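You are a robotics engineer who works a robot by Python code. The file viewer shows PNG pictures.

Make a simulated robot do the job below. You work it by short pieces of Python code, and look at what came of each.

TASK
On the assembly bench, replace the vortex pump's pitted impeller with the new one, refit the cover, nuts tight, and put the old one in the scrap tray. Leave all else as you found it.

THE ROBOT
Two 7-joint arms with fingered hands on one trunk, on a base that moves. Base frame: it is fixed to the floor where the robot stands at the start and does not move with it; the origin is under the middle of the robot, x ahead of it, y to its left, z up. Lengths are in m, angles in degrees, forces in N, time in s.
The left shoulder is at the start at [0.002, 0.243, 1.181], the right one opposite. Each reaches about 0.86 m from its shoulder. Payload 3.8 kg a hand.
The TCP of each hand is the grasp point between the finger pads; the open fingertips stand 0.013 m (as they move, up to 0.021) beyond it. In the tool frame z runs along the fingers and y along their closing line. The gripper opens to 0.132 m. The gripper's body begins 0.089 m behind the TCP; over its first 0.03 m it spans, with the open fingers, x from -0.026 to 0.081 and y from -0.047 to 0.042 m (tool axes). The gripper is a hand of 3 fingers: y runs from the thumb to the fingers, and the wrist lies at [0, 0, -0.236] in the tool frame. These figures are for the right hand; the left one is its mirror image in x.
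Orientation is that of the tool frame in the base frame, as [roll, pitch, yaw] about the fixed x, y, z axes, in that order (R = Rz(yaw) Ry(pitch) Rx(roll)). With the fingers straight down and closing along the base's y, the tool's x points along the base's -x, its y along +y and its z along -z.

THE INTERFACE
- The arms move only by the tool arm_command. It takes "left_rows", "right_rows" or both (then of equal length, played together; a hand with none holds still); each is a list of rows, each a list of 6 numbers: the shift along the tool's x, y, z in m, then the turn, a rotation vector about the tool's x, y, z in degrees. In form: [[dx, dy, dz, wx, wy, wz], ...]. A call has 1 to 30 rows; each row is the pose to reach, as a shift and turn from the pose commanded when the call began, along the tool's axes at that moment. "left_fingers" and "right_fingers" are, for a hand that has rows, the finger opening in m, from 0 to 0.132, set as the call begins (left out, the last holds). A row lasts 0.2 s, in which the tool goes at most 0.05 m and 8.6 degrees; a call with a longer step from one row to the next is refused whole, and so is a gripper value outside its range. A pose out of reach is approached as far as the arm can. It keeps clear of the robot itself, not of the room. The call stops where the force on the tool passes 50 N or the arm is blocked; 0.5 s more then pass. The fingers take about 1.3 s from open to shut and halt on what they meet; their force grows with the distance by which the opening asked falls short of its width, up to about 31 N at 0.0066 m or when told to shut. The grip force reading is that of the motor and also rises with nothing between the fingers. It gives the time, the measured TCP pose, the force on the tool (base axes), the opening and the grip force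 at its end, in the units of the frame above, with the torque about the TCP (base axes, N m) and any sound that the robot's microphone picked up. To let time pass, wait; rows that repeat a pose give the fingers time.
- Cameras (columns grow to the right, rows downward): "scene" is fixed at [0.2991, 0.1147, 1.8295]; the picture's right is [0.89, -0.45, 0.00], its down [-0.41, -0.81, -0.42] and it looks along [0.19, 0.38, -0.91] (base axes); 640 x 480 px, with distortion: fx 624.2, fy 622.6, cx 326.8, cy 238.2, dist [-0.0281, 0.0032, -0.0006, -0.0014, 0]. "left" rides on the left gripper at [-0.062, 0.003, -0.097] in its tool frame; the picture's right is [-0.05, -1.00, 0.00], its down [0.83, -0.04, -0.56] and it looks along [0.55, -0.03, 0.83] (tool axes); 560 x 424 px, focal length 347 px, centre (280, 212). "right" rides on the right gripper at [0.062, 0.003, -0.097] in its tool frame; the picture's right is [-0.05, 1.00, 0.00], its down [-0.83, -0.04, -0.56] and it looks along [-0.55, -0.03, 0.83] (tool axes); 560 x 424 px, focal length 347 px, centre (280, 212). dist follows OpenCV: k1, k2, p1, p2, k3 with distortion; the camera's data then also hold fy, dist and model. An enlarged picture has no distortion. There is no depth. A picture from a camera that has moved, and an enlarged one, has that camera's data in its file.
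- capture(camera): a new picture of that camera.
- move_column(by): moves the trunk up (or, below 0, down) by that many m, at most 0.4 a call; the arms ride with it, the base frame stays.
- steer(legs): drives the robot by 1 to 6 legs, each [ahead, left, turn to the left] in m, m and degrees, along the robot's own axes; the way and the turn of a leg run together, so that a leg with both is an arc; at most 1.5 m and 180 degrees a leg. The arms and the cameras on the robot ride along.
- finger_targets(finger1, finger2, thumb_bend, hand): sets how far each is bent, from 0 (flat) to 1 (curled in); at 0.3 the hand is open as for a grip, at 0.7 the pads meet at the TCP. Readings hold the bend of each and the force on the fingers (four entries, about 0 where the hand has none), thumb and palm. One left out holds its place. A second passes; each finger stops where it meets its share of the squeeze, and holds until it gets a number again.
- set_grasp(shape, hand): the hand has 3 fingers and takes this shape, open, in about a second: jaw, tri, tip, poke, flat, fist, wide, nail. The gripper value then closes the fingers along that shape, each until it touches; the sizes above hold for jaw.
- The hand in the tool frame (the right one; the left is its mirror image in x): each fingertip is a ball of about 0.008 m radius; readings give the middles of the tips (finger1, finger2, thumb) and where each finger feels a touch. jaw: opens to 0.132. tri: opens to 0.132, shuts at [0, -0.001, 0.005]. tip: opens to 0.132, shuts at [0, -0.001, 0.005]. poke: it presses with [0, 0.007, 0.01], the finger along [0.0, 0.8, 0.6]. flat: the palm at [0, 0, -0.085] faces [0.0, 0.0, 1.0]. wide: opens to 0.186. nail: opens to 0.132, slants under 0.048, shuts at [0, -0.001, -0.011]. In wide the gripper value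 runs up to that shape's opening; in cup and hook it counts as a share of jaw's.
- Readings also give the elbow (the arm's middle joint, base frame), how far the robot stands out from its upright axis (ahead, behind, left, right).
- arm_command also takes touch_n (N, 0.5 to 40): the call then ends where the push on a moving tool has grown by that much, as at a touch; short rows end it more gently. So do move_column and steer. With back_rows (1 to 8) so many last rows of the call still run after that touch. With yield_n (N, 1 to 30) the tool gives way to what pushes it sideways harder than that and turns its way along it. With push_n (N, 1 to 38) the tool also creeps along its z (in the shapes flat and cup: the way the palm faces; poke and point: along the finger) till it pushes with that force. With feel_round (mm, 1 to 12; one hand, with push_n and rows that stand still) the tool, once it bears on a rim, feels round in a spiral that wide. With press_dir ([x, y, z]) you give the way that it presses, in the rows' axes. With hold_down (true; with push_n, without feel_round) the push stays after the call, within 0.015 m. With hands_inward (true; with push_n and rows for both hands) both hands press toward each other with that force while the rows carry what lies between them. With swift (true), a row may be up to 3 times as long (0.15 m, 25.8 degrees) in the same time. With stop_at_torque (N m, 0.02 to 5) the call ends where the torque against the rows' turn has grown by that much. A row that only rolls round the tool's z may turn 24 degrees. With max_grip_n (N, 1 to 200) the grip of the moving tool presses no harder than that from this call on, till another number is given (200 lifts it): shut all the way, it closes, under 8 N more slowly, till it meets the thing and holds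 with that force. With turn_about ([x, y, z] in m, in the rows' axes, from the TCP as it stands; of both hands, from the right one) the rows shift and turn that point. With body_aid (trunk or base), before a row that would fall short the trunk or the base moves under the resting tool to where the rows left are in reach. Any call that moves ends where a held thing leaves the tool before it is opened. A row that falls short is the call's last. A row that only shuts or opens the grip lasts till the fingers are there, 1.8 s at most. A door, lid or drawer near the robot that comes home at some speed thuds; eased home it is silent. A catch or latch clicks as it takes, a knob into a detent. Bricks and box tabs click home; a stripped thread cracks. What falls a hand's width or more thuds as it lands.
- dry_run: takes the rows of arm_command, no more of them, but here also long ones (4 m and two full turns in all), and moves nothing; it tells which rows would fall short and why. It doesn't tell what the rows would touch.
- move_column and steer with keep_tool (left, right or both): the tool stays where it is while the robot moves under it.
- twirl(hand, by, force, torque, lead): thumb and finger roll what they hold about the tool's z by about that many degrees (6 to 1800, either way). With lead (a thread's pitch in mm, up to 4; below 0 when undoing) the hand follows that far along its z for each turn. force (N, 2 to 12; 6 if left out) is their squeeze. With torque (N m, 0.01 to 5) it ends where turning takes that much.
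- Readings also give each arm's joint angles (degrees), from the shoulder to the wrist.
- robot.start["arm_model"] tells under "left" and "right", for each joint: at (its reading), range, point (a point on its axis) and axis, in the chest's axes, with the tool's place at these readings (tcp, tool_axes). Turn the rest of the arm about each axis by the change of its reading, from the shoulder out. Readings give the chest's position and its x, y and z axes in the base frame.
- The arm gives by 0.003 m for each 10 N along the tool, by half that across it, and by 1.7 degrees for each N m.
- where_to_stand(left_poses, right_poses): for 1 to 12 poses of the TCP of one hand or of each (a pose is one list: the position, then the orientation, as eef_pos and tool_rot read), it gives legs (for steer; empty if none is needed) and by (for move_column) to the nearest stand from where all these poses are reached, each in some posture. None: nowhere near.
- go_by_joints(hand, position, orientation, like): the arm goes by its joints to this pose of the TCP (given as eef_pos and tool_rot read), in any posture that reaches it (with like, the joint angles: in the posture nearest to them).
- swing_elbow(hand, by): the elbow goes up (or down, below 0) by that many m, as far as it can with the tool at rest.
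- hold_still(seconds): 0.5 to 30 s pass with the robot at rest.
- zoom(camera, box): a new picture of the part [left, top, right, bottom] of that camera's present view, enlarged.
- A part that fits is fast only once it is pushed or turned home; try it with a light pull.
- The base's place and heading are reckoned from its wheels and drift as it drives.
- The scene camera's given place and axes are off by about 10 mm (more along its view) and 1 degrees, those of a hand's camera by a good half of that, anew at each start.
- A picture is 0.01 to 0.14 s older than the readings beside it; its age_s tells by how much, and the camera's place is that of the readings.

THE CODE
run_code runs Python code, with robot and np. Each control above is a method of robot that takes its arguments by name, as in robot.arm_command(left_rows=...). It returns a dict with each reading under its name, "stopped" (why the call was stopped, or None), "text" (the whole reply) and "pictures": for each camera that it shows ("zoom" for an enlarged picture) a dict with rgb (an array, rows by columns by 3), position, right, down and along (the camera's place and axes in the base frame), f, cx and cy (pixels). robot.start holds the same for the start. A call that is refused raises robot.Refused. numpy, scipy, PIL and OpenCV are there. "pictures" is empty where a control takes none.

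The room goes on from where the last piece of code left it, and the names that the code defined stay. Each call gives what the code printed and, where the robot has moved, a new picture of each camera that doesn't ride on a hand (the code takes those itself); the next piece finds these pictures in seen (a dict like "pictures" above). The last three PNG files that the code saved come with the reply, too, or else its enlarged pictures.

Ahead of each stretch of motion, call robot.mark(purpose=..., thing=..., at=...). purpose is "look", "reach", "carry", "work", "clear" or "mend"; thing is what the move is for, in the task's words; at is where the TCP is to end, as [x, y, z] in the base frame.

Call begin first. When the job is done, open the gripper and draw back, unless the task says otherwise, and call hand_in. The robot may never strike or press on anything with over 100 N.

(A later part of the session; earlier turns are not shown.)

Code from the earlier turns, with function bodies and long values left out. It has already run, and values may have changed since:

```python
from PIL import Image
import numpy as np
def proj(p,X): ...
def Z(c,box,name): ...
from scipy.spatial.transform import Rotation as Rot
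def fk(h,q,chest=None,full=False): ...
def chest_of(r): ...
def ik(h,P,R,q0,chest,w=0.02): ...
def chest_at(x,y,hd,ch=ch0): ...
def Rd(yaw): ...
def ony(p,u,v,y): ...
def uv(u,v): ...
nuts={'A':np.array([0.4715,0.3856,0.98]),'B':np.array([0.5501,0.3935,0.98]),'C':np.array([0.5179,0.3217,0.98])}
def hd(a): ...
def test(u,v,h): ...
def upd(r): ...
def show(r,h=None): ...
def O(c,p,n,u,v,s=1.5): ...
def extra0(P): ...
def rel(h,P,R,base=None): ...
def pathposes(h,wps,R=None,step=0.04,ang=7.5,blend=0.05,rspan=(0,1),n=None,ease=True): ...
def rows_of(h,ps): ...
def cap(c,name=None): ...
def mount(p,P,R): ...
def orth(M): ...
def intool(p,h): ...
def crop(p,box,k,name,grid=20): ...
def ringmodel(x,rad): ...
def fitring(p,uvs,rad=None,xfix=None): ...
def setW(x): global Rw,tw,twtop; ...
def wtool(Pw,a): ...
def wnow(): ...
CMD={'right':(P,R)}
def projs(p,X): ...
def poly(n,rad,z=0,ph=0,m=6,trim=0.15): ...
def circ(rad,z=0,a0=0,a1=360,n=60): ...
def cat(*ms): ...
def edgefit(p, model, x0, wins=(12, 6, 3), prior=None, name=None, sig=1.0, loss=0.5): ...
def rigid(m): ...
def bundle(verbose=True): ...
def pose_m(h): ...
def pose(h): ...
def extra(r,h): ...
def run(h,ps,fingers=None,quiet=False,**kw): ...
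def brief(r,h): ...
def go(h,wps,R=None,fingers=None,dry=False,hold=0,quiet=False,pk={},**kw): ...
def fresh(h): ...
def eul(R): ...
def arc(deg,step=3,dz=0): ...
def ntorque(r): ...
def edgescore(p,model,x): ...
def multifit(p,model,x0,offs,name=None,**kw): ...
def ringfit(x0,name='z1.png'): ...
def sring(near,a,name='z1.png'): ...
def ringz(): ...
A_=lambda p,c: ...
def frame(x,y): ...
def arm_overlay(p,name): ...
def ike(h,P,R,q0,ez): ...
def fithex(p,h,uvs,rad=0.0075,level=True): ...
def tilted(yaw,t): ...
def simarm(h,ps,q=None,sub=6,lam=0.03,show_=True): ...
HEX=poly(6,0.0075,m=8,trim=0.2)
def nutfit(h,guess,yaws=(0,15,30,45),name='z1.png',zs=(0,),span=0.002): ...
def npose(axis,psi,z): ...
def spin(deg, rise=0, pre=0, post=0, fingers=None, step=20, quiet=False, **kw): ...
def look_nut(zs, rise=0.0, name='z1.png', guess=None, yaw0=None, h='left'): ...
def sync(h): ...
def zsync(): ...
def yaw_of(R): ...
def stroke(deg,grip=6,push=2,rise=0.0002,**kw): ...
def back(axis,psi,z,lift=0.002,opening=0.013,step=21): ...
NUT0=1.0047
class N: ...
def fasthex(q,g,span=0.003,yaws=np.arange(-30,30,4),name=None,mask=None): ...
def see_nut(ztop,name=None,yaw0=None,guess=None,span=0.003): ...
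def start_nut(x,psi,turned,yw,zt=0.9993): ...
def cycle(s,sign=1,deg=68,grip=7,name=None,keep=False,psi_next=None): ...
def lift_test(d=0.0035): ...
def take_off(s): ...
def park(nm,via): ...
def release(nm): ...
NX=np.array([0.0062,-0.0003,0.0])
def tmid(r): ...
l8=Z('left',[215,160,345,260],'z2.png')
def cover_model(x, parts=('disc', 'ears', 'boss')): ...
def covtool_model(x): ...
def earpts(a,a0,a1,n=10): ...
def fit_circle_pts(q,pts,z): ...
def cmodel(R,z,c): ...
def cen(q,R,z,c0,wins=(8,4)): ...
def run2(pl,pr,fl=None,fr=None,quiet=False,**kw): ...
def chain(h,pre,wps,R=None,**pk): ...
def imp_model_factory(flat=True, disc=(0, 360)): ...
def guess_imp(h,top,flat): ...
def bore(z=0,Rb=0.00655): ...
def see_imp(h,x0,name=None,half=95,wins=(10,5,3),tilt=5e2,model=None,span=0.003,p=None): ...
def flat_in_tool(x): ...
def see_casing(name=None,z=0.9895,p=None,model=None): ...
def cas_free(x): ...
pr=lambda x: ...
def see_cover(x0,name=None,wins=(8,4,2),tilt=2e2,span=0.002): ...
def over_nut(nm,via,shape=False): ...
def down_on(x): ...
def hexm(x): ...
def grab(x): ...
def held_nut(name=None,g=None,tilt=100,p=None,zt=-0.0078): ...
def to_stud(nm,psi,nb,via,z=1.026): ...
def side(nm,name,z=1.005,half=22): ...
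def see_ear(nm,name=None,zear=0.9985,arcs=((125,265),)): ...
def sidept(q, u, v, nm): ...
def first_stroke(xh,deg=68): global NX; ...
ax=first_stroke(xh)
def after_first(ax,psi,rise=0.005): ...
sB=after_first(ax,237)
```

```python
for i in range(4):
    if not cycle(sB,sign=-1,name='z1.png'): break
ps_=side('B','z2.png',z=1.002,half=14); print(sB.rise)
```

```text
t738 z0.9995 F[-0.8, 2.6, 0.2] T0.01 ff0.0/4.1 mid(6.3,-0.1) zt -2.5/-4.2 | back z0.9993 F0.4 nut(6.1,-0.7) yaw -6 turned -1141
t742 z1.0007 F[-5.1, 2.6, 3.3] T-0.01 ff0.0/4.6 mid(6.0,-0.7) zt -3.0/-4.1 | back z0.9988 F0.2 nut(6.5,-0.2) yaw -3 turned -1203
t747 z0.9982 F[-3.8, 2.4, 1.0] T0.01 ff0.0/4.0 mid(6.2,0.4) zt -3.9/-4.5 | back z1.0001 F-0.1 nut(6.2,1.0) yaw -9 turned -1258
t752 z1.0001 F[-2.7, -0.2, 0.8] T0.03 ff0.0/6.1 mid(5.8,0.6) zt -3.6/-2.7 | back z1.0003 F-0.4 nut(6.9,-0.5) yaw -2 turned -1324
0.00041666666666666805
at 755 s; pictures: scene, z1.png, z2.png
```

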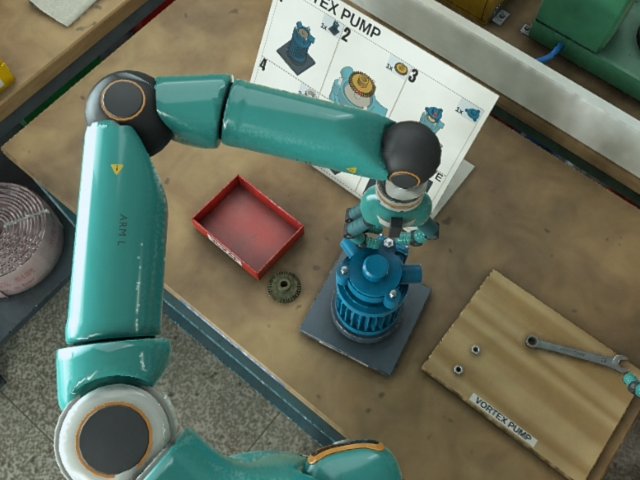

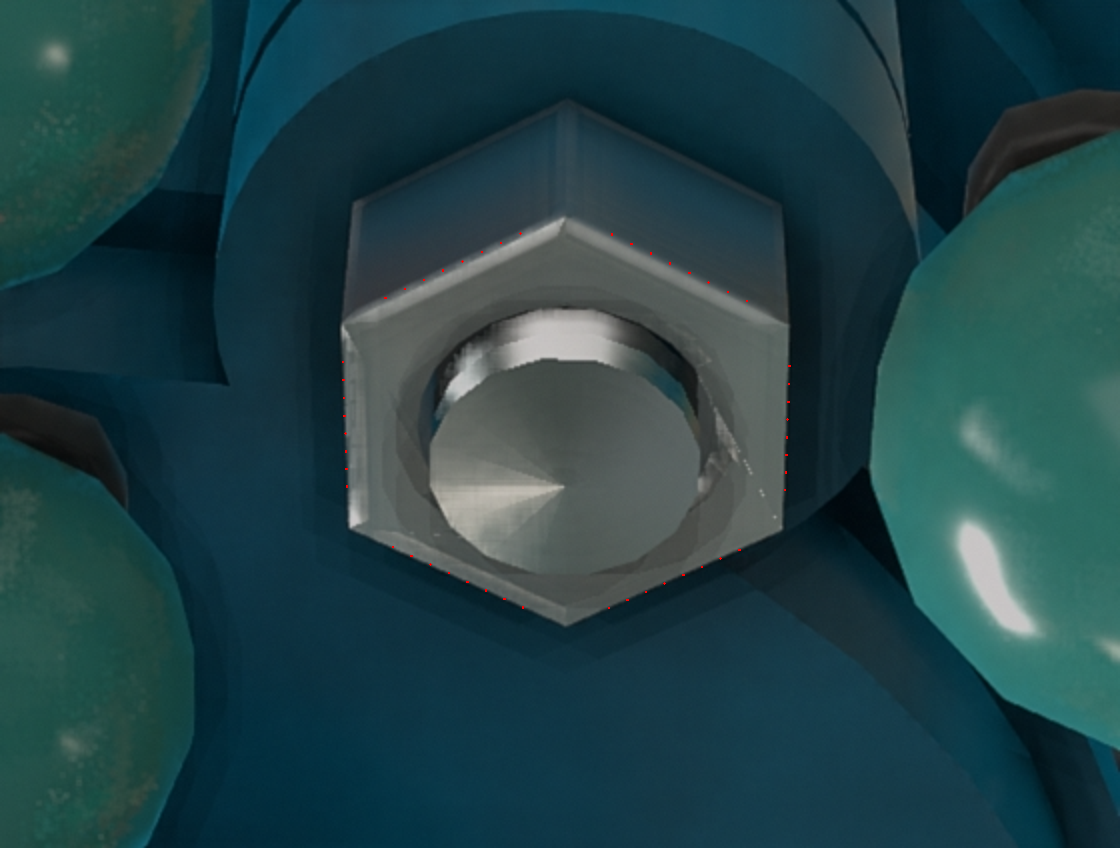

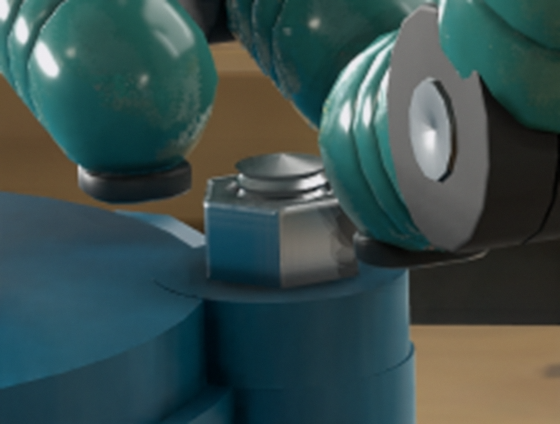

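```python
def snug(s,grip=10,tq=0.07,deg=68,step=8.5):
    P,R=CMD['left']; y0=yaw_of(R); d=(s.psi-deg-y0+180)%360-180
    r=spin(d,rise=-0.0001,pre=3,fingers=0.0,max_grip_n=grip,quiet=True,step=step,post=2,stop_at_torque=tq)
    m=tmid(r); f=r['left_finger forces']
    print('t%.0f z%.4f F%s T%s ff%s'%(r['time'],r['left_eef_pos'][2],r['left_wrist_force'],r['left_ft_torque'],f),'hand turned %.1f'%((yaw_of(pose_m('left')[1])-y0+180)%360-180),r['stopped'],r.get('left_touch')); extra(r,'left')
    return r
r=snug(sB)
Z('left',[215,170,345,268],'z1.png'); ps_=side('B','z2.png',z=1.002,half=14)
```

```text
t758 z1.0006 F[-2.2, 1.4, 3.8] T[0.05, -0.01, 0.01] ff[0.0, 9.3, 0.1, 0.1, 7.4, 0.0] hand turned -68.2 None [None, [0.0076, 0.0071, -0.0032], [0.0051, -0.0062, -0.0026]]
  > left_mean force [-1.75, 2.19, 1.6]
at 758 s; pictures: scene, z1.png, z2.png
```

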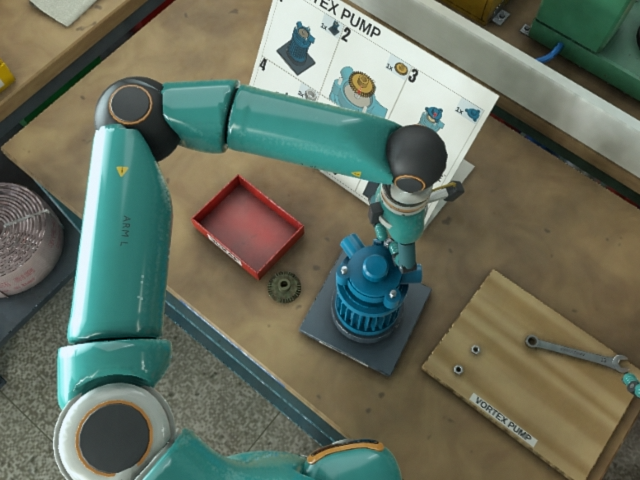

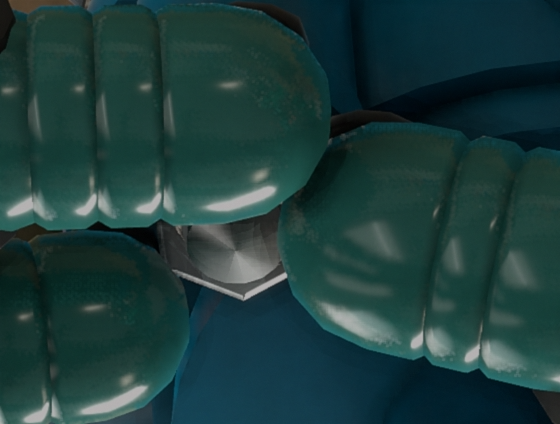

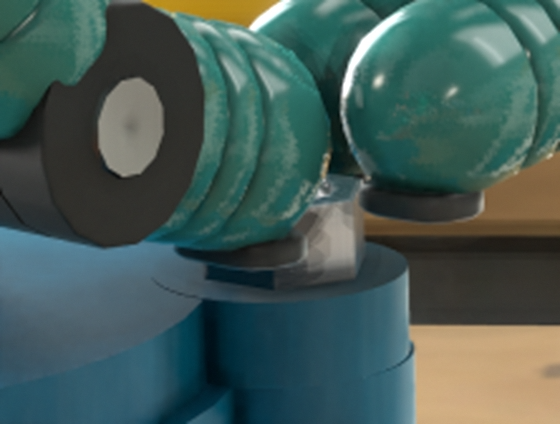

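```python
def reset(s,name='z1.png',drop=0.00125/6):
    s.rise=max(s.rise-drop,0); s.z-=drop
    r=back(s.axis,s.psi,s.z,lift=0.0005,opening=0.018,step=23)
    zm=r['left_eef_pos'][2]; x,yw,p=see_nut(zm-NUT0-s.rise,name=name); s.last=p
    e=x-NX; e[2]=0; s.axis=s.axis+CMD['left'][1]@(np.clip(e,-0.002,0.002)*0.5); s.z+=0.4*np.clip(s.zt+s.rise-zm,-0.003,0.003)
    print('back z%.4f F%.1f nut(%.1f,%.1f) yaw %.1f corner heading %.1f (found at 35.4)'%(zm,r['left_wrist_force'][2],x[0]*1e3,x[1]*1e3,yw,(yaw_of(pose_m('left')[1])-yw)%60)); s.yw=yw
sB.zt=0.9983; sB.z-=0.0007
reset(sB,'z3.png'); r=snug(sB)
Z('left',[215,170,345,268],'z1.png'); ps_=side('B','z2.png',z=1.002,half=14)
```

```text
back z0.9993 F0.1 nut(6.1,0.6) yaw 1.6 corner heading 55.6 (found at 35.4)
t764 z0.9976 F[-4.9, 1.3, 3.1] T[0.03, -0.05, 0.02] ff[0.0, 10.8, 0.1, 0.0, 7.1, 0.0] hand turned -68.4 None [None, [0.007, 0.006, -0.0026], [0.0012, -0.0064, -0.0047]]
  > left_mean force [-5.11, 1.74, 3.68]
at 765 s; pictures: scene, z3.png, z1.png, z2.png
```

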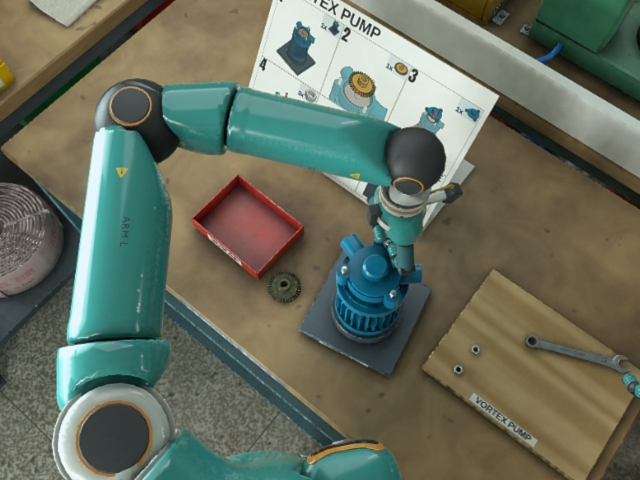

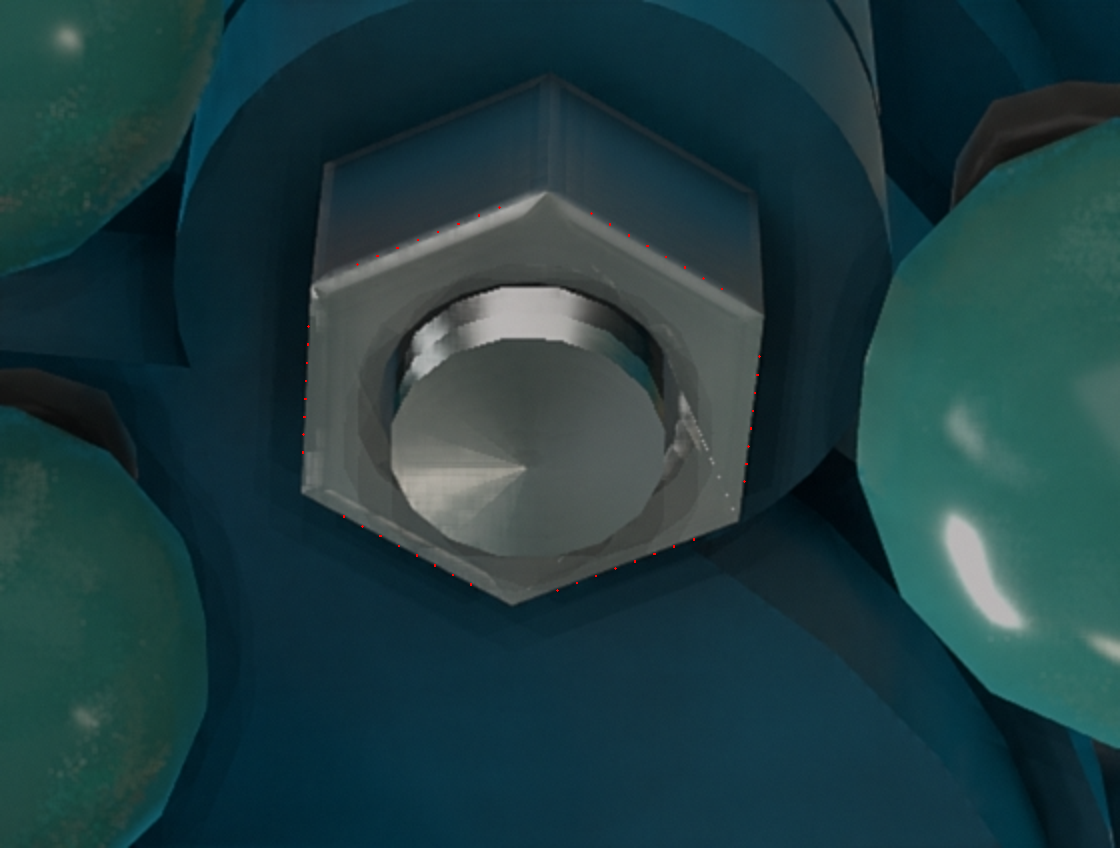

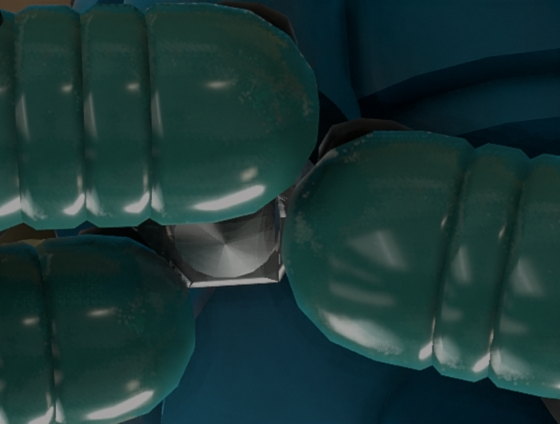

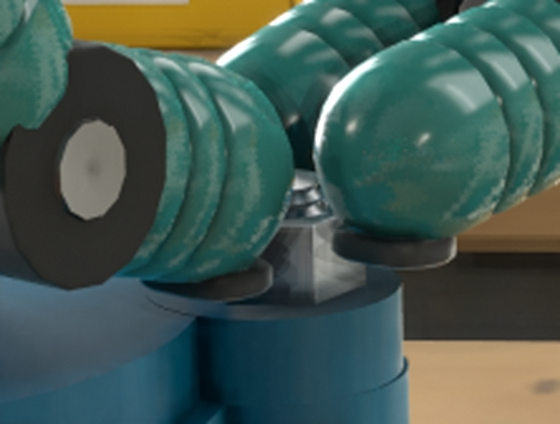

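```python
ts=[]
for i in range(3):
    r=upd(robot.hold_still(seconds=0.5)); ts.append(r['left_ft_torque']+r['left_wrist_force'])
print(np.array(ts),np.mean(ts,0)); print(r['left_finger forces'],r['left_fingertips'],r.get('left_touch'))
reset(sB,'z3.png'); ps_=side('B','z2.png',z=1.002,half=14)
```

```text
[[ 0.03  0.    0.02 -4.7   2.6   3.6 ]
 [ 0.02  0.02  0.04 -5.7   1.7   3.4 ]
 [ 0.04  0.01  0.06 -4.3   0.7   3.1 ]] [ 0.03    0.01    0.04   -4.9     1.6667  3.3667]
[0.1, 11.1, 0.0, 0.0, 7.4, 0.0] [[-0.013, 0.0026, -0.0133], [0.0117, 0.0127, -0.0099], [-0.0003, -0.0118, -0.0137]] [None, [0.0068, 0.006, -0.0027], [0.001, -0.0058, -0.0056]]
back z0.9975 F-0.7 nut(5.5,0.2) yaw -29.4 corner heading 26.6 (found at 35.4)
at 769 s; pictures: scene, z3.png, z2.png
```

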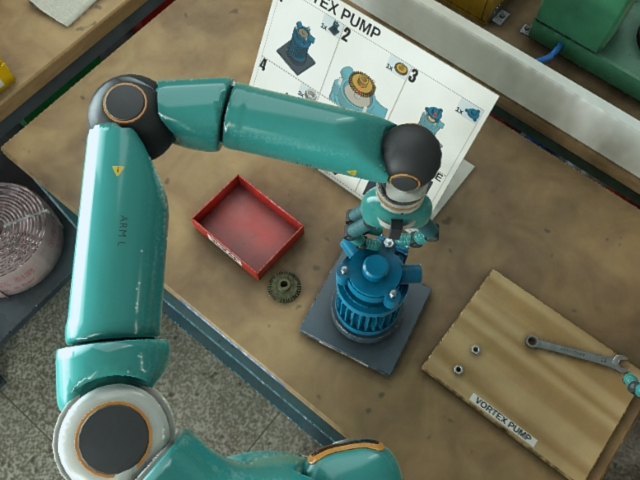

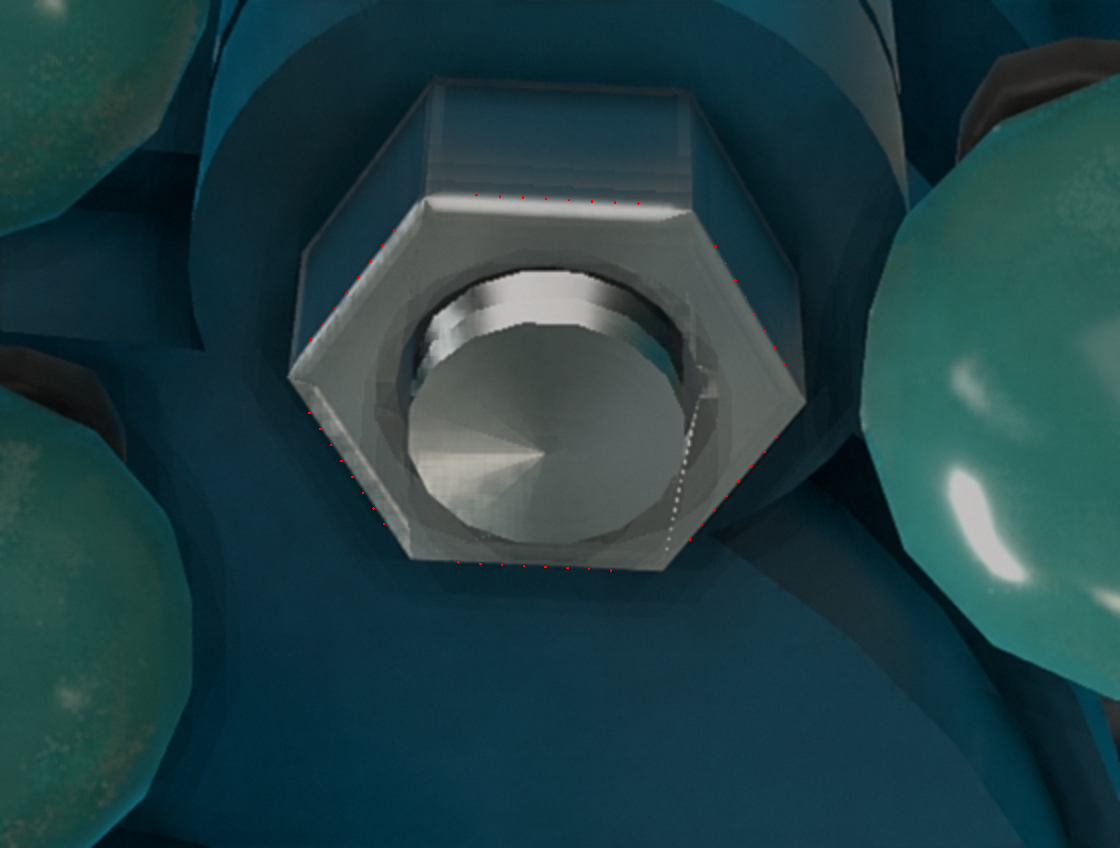

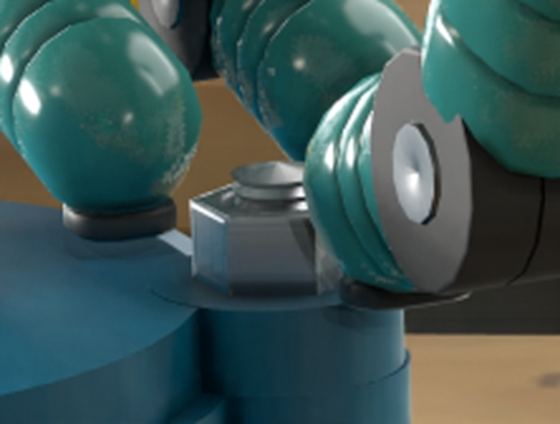

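```python
r=snug(sB,grip=18,tq=0.12,deg=36,step=4)
print(r['left_fingertips'])
Z('left',[215,170,345,268],'z1.png'); ps_=side('B','z2.png',z=1.002,half=14)
```

```text
t773 z0.9988 F[-4.8, -6.1, 3.5] T[0.05, 0.02, 0.07] ff[0.0, 15.9, 0.0, 0.0, 17.3, 0.0] hand turned -36.3 None [None, [0.0069, 0.0052, -0.0032], [0.003, -0.0048, -0.0064]]
  > left_mean force [-4.68, -6.17, 3.68]
[[-0.0123, -0.0019, -0.0156], [0.0117, 0.0099, -0.01], [0.0001, -0.0111, -0.0131]]
at 773 s; pictures: scene, z1.png, z2.png
```

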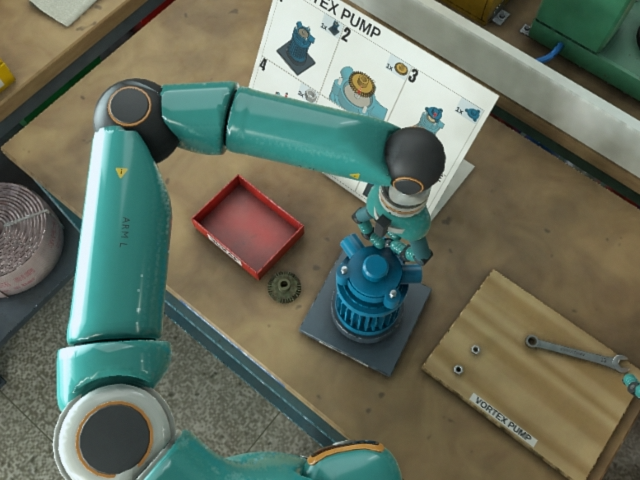

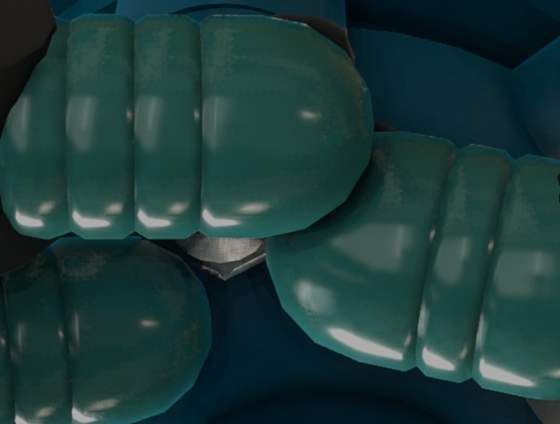

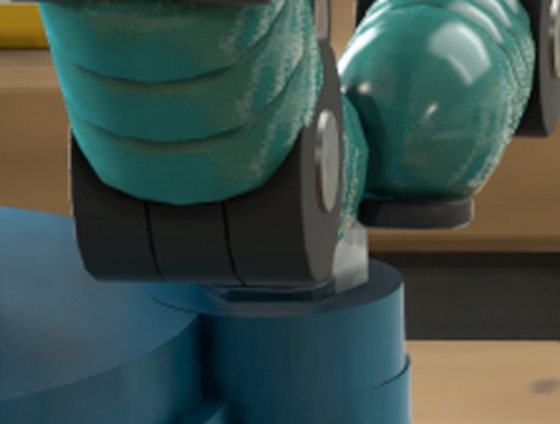

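```python
P,R=CMD['left']
r=run('left',[(P,R)]*2,fingers=0.019,quiet=True); zm=r['left_eef_pos'][2]
x,yw,p=see_nut(zm-NUT0,name='z1.png'); print(r['left_grip_width'],x,yw,'corner heading',(yaw_of(pose_m('left')[1])-yw)%60); extra(r,'left')
ps_=side('B','z2.png',z=1.002,half=14)
```

```text
0.0201 [ 0.0032  0.     -0.0063] 1.0377593360523711 corner heading 19.762240663947637
  > left_mean force [0.41, -2.29, 0.27]
at 775 s; pictures: scene, z1.png, z2.png
```

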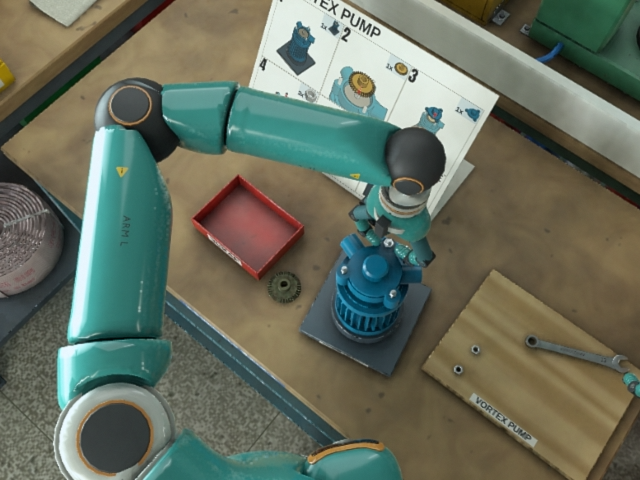

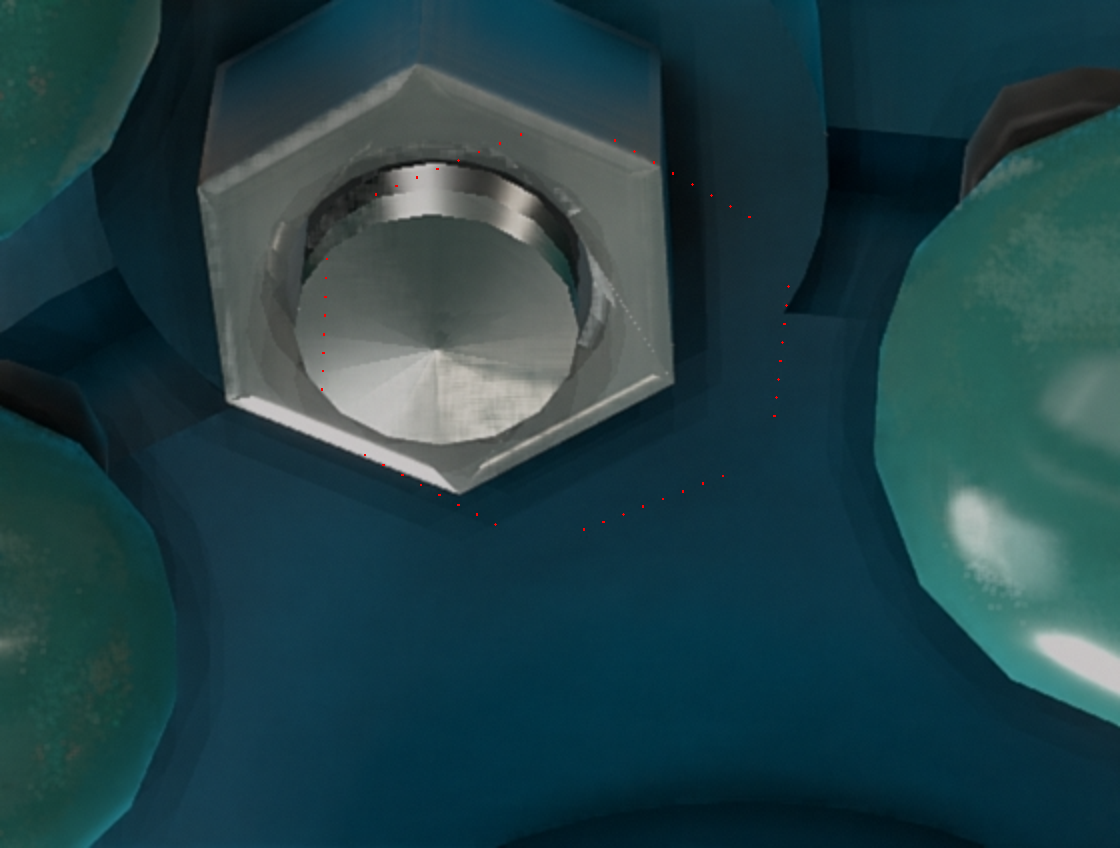

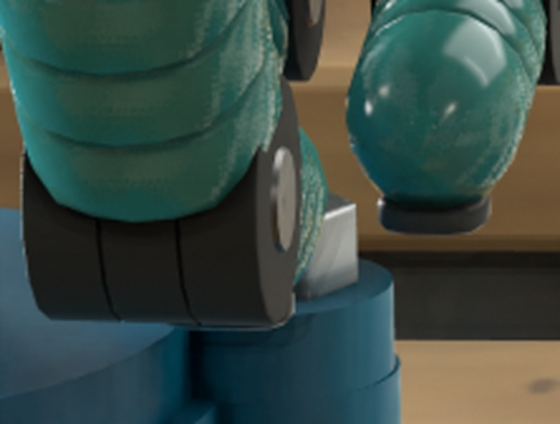

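```python
x,yw,p=see_nut(zm-NUT0,name='z1.png',guess=[0.002,0.003]); print(x,yw,'corner heading',(yaw_of(fresh('left')[1])-yw)%60)
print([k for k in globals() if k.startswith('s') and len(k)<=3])
```

```text
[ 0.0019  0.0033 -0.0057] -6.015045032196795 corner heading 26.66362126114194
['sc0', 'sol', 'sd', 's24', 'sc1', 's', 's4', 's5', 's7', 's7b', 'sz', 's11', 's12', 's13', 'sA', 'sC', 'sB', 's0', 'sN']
at 775 s; pictures: z1.png
```

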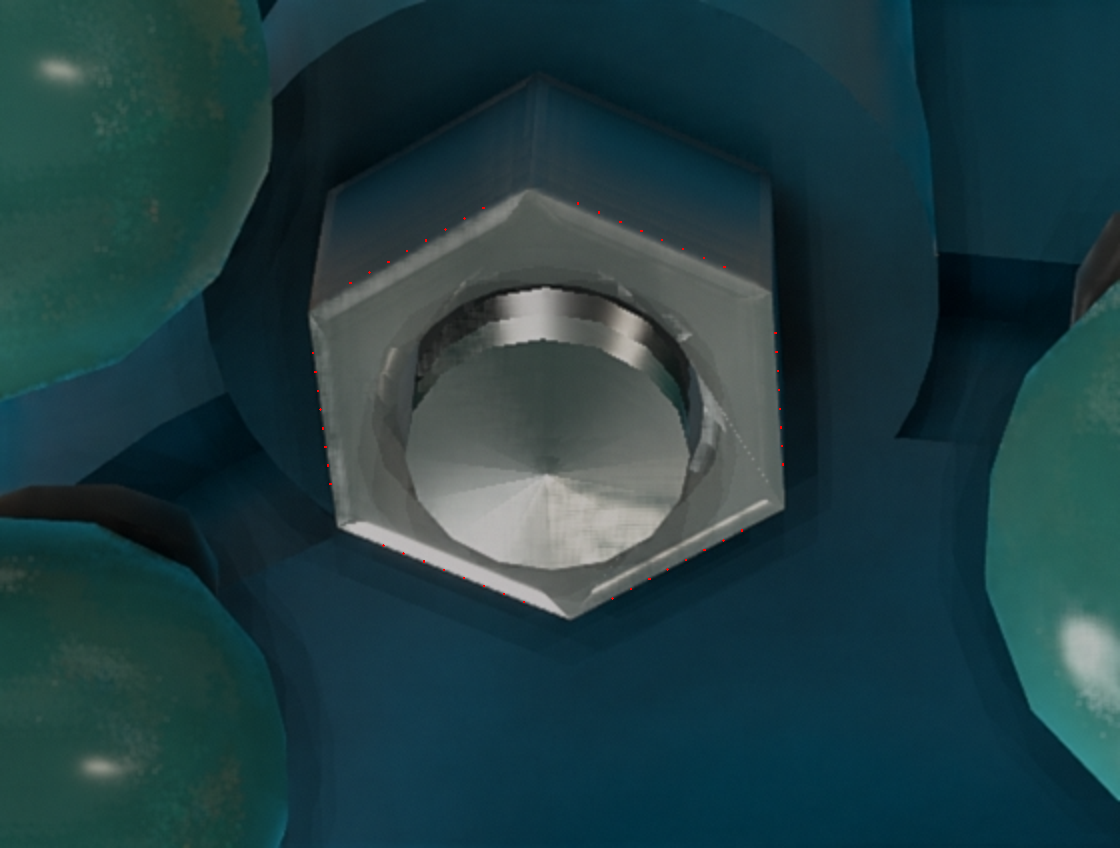

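```python
nutB_end=p
for k,v in list(globals().items()):
    if isinstance(v,dict) and 'rgb' in v:
        pos=np.array(v['position']); d={n:np.linalg.norm(pos-c) for n,c in nuts.items()}; n=min(d,key=d.get)
        u=proj(v,nuts[n]); print(k,v['rgb'].shape[:2],'f%.0f'%v['f'],pos.round(3),n,'%.3f'%d[n],'px/mm %.1f'%(v['f']/d[n]/1e3),u.round())
import os,glob; print(os.getcwd(),sorted(glob.glob('*.png')))
```

```text
sc0 (480, 640) f624 [0.299 0.115 1.83 ] C 0.875 px/mm 0.7 [398. 311.]
r0 (424, 560) f347 [0.764 0.012 1.047] C 0.395 px/mm 0.9 [305. 686.]
l0 (424, 560) f347 [0.402 0.573 1.182] A 0.274 px/mm 1.3 [257. 311.]
zr (424, 560) f810 [0.307 0.043 1.26 ] C 0.425 px/mm 1.9 [833. 186.]
zs (480, 640) f1637 [0.299 0.115 1.83 ] C 0.875 px/mm 1.9 [ -5. 133.]
zr2 (424, 560) f1214 [0.307 0.043 1.26 ] C 0.425 px/mm 2.9 [655. 663.]
zp (480, 640) f1862 [0.299 0.115 1.83 ] C 0.875 px/mm 2.1 [419. 271.]
zl (424, 560) f883 [0.413 0.493 1.213] A 0.245 px/mm 3.6 [1236. -404.]
zn (480, 640) f3730 [0.299 0.115 1.83 ] C 0.875 px/mm 4.3 [441. 495.]
za (480, 640) f3734 [0.299 0.115 1.83 ] C 0.875 px/mm 4.3 [1190.  663.]
zb (480, 640) f3681 [0.299 0.115 1.83 ] C 0.875 px/mm 4.2 [ 348. -531.]
zc (480, 640) f2481 [0.299 0.115 1.83 ] C 0.875 px/mm 2.8 [1069.  881.]
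q (424, 560) f2102 [ 0.792 -0.006  1.114] C 0.439 px/mm 4.8 [604. 111.]
zz (424, 560) f566 [0.413 0.493 1.213] A 0.245 px/mm 2.3 [ 569. -373.]
zz2 (424, 560) f648 [0.307 0.043 1.26 ] C 0.425 px/mm 1.5 [760. 427.]
zz3 (480, 640) f943 [0.299 0.115 1.83 ] C 0.875 px/mm 1.1 [606. 216.]
zB (424, 560) f700 [0.413 0.493 1.213] A 0.245 px/mm 2.9 [ 572. -361.]
zC (424, 560) f537 [0.307 0.043 1.26 ] C 0.425 px/mm 1.3 [908. 122.]
r1 (424, 560) f347 [0.478 0.304 1.184] C 0.183 px/mm 1.9 [227.  43.]
l1 (424, 560) f347 [0.406 0.649 1.214] A 0.350 px/mm 1.0 [728. 113.]
r1a (424, 560) f694 [0.489 0.196 1.262] C 0.284 px/mm 2.4 [787. 127.]
r1b (424, 560) f920 [0.489 0.196 1.262] C 0.284 px/mm 3.2 [199. 195.]
l1a (424, 560) f589 [0.406 0.649 1.214] A 0.350 px/mm 1.7 [845. 191.]
sc1 (480, 640) f624 [0.299 0.115 1.83 ] C 0.875 px/mm 0.7 [398. 311.]
p (424, 560) f2067 [0.602 0.405 1.096] B 0.111 px/mm 18.6 [309. 214.]
s (480, 640) f4265 [0.299 0.115 1.83 ] C 0.875 px/mm 4.9 [616. 518.]
zw (424, 560) f1495 [0.489 0.196 1.262] C 0.284 px/mm 5.3 [1394. -214.]
r2 (424, 560) f347 [0.482 0.302 1.11 ] C 0.110 px/mm 3.2 [208.  81.]
r2a (424, 560) f808 [0.827 0.069 0.981] C 0.400 px/mm 2.0 [ 656. 1553.]
r2b (424, 560) f2067 [0.827 0.069 0.981] C 0.400 px/mm 5.2 [1157. 3454.]
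r2c (424, 560) f474 [0.827 0.069 0.981] C 0.400 px/mm 1.2 [398. 947.]
zs6 (480, 640) f4898 [0.299 0.115 1.83 ] C 0.875 px/mm 5.6 [-962. -116.]
r3 (424, 560) f347 [0.602 0.045 0.99 ] C 0.284 px/mm 1.2 [5288. 1188.]
r4 (424, 560) f525 [0.824 0.069 0.946] C 0.402 px/mm 1.3 [ 541. 1258.]
s4 (480, 640) f2677 [0.299 0.115 1.83 ] C 0.875 px/mm 3.1 [-469.   87.]
r4b (424, 560) f2067 [0.824 0.069 0.946] C 0.402 px/mm 5.1 [1301. 3687.]
r5 (424, 560) f347 [0.524 0.132 1.125] C 0.218 px/mm 1.6 [279. 352.]
r5a (424, 560) f1214 [0.524 0.132 1.125] C 0.218 px/mm 5.6 [277. 172.]
s5 (480, 640) f3723 [0.299 0.115 1.83 ] C 0.875 px/mm 4.3 [321. 332.]
r5b (424, 560) f2699 [0.524 0.132 1.125] C 0.218 px/mm 12.4 [ 615. -136.]
r5c (424, 560) f2699 [0.524 0.132 1.125] C 0.218 px/mm 12.4 [-201. -136.]
r5r (424, 560) f2067 [0.524 0.132 1.125] C 0.218 px/mm 9.5 [245. 120.]
r6 (424, 560) f1214 [0.524 0.166 1.105] C 0.179 px/mm 6.8 [293. 163.]
s7 (480, 640) f2483 [0.299 0.115 1.83 ] C 0.875 px/mm 2.8 [233. 381.]
r7 (424, 560) f347 [0.619 0.257 1.097] C 0.153 px/mm 2.3 [448. 308.]
r7a (424, 560) f640 [0.619 0.257 1.097] C 0.153 px/mm 4.2 [589. 457.]
s7b (480, 640) f3312 [0.299 0.115 1.83 ] C 0.875 px/mm 3.8 [177. 455.]
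r7b (424, 560) f1839 [0.619 0.257 1.097] C 0.153 px/mm 12.0 [1381.  361.]
r7c (424, 560) f1839 [0.619 0.257 1.097] C 0.153 px/mm 12.0 [1302. 1236.]
r8 (424, 560) f347 [0.669 0.167 0.999] C 0.215 px/mm 1.6 [432. 334.]
r8a (424, 560) f490 [0.669 0.167 0.999] C 0.215 px/mm 2.3 [474. 472.]
r9 (424, 560) f347 [0.663 0.15  0.882] C 0.254 px/mm 1.4 [413. 303.]
sz (480, 640) f2693 [0.299 0.115 1.83 ] C 0.875 px/mm 3.1 [-123.  132.]
r9a (424, 560) f1080 [0.663 0.15  0.882] C 0.254 px/mm 4.2 [600. 943.]
q9 (424, 560) f347 [0.662 0.15  0.88 ] C 0.255 px/mm 1.4 [411. 303.]
r10 (424, 560) f347 [0.638 0.219 0.855] C 0.218 px/mm 1.6 [466. 432.]
r10a (424, 560) f507 [0.627 0.243 0.846] C 0.209 px/mm 2.4 [568. 575.]
r11 (424, 560) f347 [0.692 0.217 0.909] C 0.226 px/mm 1.5 [558. 306.]
s11 (480, 640) f2125 [0.299 0.115 1.83 ] C 0.875 px/mm 2.4 [108. 412.]
l2 (424, 560) f347 [0.524 0.35  1.151] B 0.151 px/mm 2.3 [173. -37.]
l2a (424, 560) f2067 [0.524 0.35  1.151] B 0.151 px/mm 13.7 [-312. -886.]
l2b (424, 560) f972 [0.524 0.35  1.151] B 0.151 px/mm 6.4 [ -91. -103.]
l2c (424, 560) f648 [0.524 0.35  1.151] B 0.151 px/mm 4.3 [ 135. -255.]
l3 (424, 560) f347 [0.53  0.416 1.151] B 0.151 px/mm 2.3 [343.  64.]
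l4 (424, 560) f1132 [0.522 0.353 1.094] B 0.097 px/mm 11.7 [-285. -687.]
l5 (424, 560) f1290 [0.528 0.371 1.115] B 0.112 px/mm 11.5 [  82. -753.]
r12 (424, 560) f347 [0.69  0.217 0.911] C 0.224 px/mm 1.5 [557. 304.]
s12 (480, 640) f2481 [0.299 0.115 1.83 ] C 0.875 px/mm 2.8 [ 33. 441.]
r12a (424, 560) f1839 [0.69  0.217 0.911] C 0.224 px/mm 8.2 [1693. -139.]
r12b (424, 560) f1132 [0.69  0.217 0.911] C 0.224 px/mm 5.0 [1214.  991.]
r13 (424, 560) f347 [0.766 0.013 1.008] C 0.394 px/mm 0.9 [285. 771.]
s13 (480, 640) f2266 [0.299 0.115 1.83 ] C 0.875 px/mm 2.6 [-299.   74.]
l6 (424, 560) f968 [0.526 0.367 1.12 ] B 0.118 px/mm 8.2 [  99. -541.]
l7 (424, 560) f1471 [0.466 0.344 1.102] A 0.102 px/mm 14.4 [  808. -1113.]
qn (480, 640) f4879 [0.301 0.112 1.823] C 0.869 px/mm 5.6 [-793. -763.]
l8 (424, 560) f1471 [0.602 0.416 1.106] B 0.122 px/mm 12.1 [293. 232.]
l9 (424, 560) f347 [0.402 0.573 1.182] A 0.274 px/mm 1.3 [257. 311.]
s0 (480, 640) f624 [0.299 0.115 1.83 ] C 0.875 px/mm 0.7 [398. 311.]
cov_s0 (480, 640) f3315 [0.299 0.115 1.83 ] C 0.875 px/mm 3.8 [416. 482.]
cov_l0 (424, 560) f1290 [0.402 0.573 1.182] A 0.274 px/mm 4.7 [119. 188.]
card (480, 640) f1724 [0.299 0.115 1.83 ] C 0.875 px/mm 2.0 [355. 836.]
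imp_s0 (480, 640) f4879 [0.299 0.115 1.83 ] C 0.875 px/mm 5.6 [-754. -628.]
l1_ (424, 560) f347 [0.403 0.573 1.183] A 0.274 px/mm 1.3 [257. 310.]
rz (424, 560) f736 [0.478 0.304 1.184] C 0.183 px/mm 4.0 [146.  92.]
old_l (424, 560) f1290 [0.402 0.574 1.182] A 0.274 px/mm 4.7 [116. 195.]
old_s (480, 640) f3315 [0.299 0.115 1.83 ] C 0.875 px/mm 3.8 [416. 482.]
os_ (480, 640) f7960 [0.299 0.115 1.83 ] C 0.875 px/mm 9.1 [617. 775.]
ol (424, 560) f2043 [0.402 0.574 1.181] A 0.273 px/mm 7.5 [ 65. 132.]
sN (480, 640) f624 [0.299 0.115 1.83 ] C 0.875 px/mm 0.7 [398. 311.]
ql (424, 560) f2043 [0.403 0.576 1.187] A 0.279 px/mm 7.3 [ 61. 112.]
qs (480, 640) f7960 [0.301 0.112 1.823] C 0.869 px/mm 9.2 [552. 554.]
OLD_REF (424, 560) f981 [0.53  0.416 1.151] B 0.151 px/mm 6.5 [460.  -9.]
sh_s (480, 640) f5689 [0.299 0.115 1.83 ] C 0.875 px/mm 6.5 [532. 645.]
rc (424, 560) f572 [0.479 0.301 1.136] C 0.136 px/mm 4.2 [158.  78.]
lc (424, 560) f1290 [0.401 0.568 1.174] A 0.264 px/mm 4.9 [133. 173.]
new_s (480, 640) f7960 [0.299 0.115 1.83 ] C 0.875 px/mm 9.1 [617. 775.]
rr (424, 560) f347 [ 0.792 -0.003  1.113] C 0.437 px/mm 0.8 [336. 335.]
cov_s1 (480, 640) f3315 [0.299 0.115 1.83 ] C 0.875 px/mm 3.8 [416. 482.]
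lz (424, 560) f920 [0.576 0.441 1.124] B 0.137 px/mm 6.7 [284. 241.]
ps_ (424, 560) f5251 [ 0.792 -0.005  1.113] C 0.438 px/mm 12.0 [1098.  119.]
nutB_end (424, 560) f2067 [0.602 0.405 1.096] B 0.111 px/mm 18.6 [309. 214.]
/workdir/runs/start0 ['l.png', 'l0.png', 'l1.png', 'r.png', 'r0.png', 'r1.png', 's0.png', 'z1.png', 'z2.png', 'z3.png']
at 775 s; pictures: none, as the robot has not moved
```

```python
def protr(pic,nm,name=None,dz=0.0):
    q=A_(pic,'l'); g=nuts[nm].copy()+[0,0,dz]
    # hexagon in the base frame
    best=None
    img=q
    def hm(x):
        R=Rot.from_euler('z',x[3]).as_matrix(); return x[:3]+HEX[0]@R.T,HEX[1]@R.T
    x,yw=fasthex(q,g,span=0.0045); x4,e=edgefit(q,hm,np.r_[x,np.radians(yw)],wins=(3,2),prior=lambda v:np.array([(v[2]-g[2])*1e5]))
    # stud's top rim on the same axis
    o=q['position']-x4[:3]; a=np.degrees(np.arctan2(o[1],o[0]))
    def sm(v):
        P,T=circ(v[1],0,0,360,48); return P+x4[:3]+[v[2],v[3],v[0]],T
    pr=lambda v:np.array([(v[2]*np.cos(np.radians(a))+v[3]*np.sin(np.radians(a)))*1e6])
    v,e2=multifit(q,sm,np.array([0.002,0.0038,0,0]),[np.array([d,0,0,0]) for d in(-0.0006,-0.0003,0,0.0003,0.0006)],wins=(4,2),prior=pr,name=name)
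    print(nm,'nut',x4[:3].round(4),'corner %.1f'%(np.degrees(x4[3])%60),'e %.2f'%e,'| stud rim over nut %.2f mm, R %.2f, e %.2f'%(v[0]*1e3,v[1]*1e3,e2)); return v
protr(l8,'B','z1.png'); protr(nutB_end,'B','z2.png'); protr(sB.last,'B'); 
for k in('l2a','l4','l5','l7','l6'):
    try: print(k,proj(globals()[k],nuts['A'])); protr(globals()[k],'A','z3.png' if k=='l7' else None)
    except Exception as e: print(k,e)
```

```text
B nut [0.5381 0.3786 1.0047] corner 58.0 e 0.25 | stud rim over nut 2.55 mm, R 3.73, e 0.36
B nut [0.5415 0.3826 1.0047] corner 26.8 e 0.12 | stud rim over nut 2.24 mm, R 3.91, e 0.11
B nut [0.5416 0.3808 1.0047] corner 26.7 e 0.11 | stud rim over nut 2.28 mm, R 3.93, e 0.20
l2a [299.8243 212.3103]
A nut [0.467  0.3757 1.0047] corner 35.6 e 0.37 | stud rim over nut 2.27 mm, R 3.90, e 0.16
l4 [278.9679 226.7048]
A nut [0.4656 0.3761 1.0047] corner 35.5 e 0.29 | stud rim over nut 2.22 mm, R 3.91, e 0.16
l5 [291.1393 241.868 ]
A nut [0.4657 0.3749 1.0047] corner 52.5 e 0.02 | stud rim over nut 1.95 mm, R 3.92, e 0.11
l7 [  807.7371 -1112.7413]
A nut [0.4633 0.3714 1.0047] corner 30.0 e 0.00 | stud rim over nut 2.30 mm, R 3.80, e 0.00
l6 [263.1642 199.4357]
A nut [0.4651 0.3756 1.0047] corner 52.4 e 0.02 | stud rim over nut 1.90 mm, R 3.93, e 0.16
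at 775 s; pictures: z1.png, z2.png, z3.png
```

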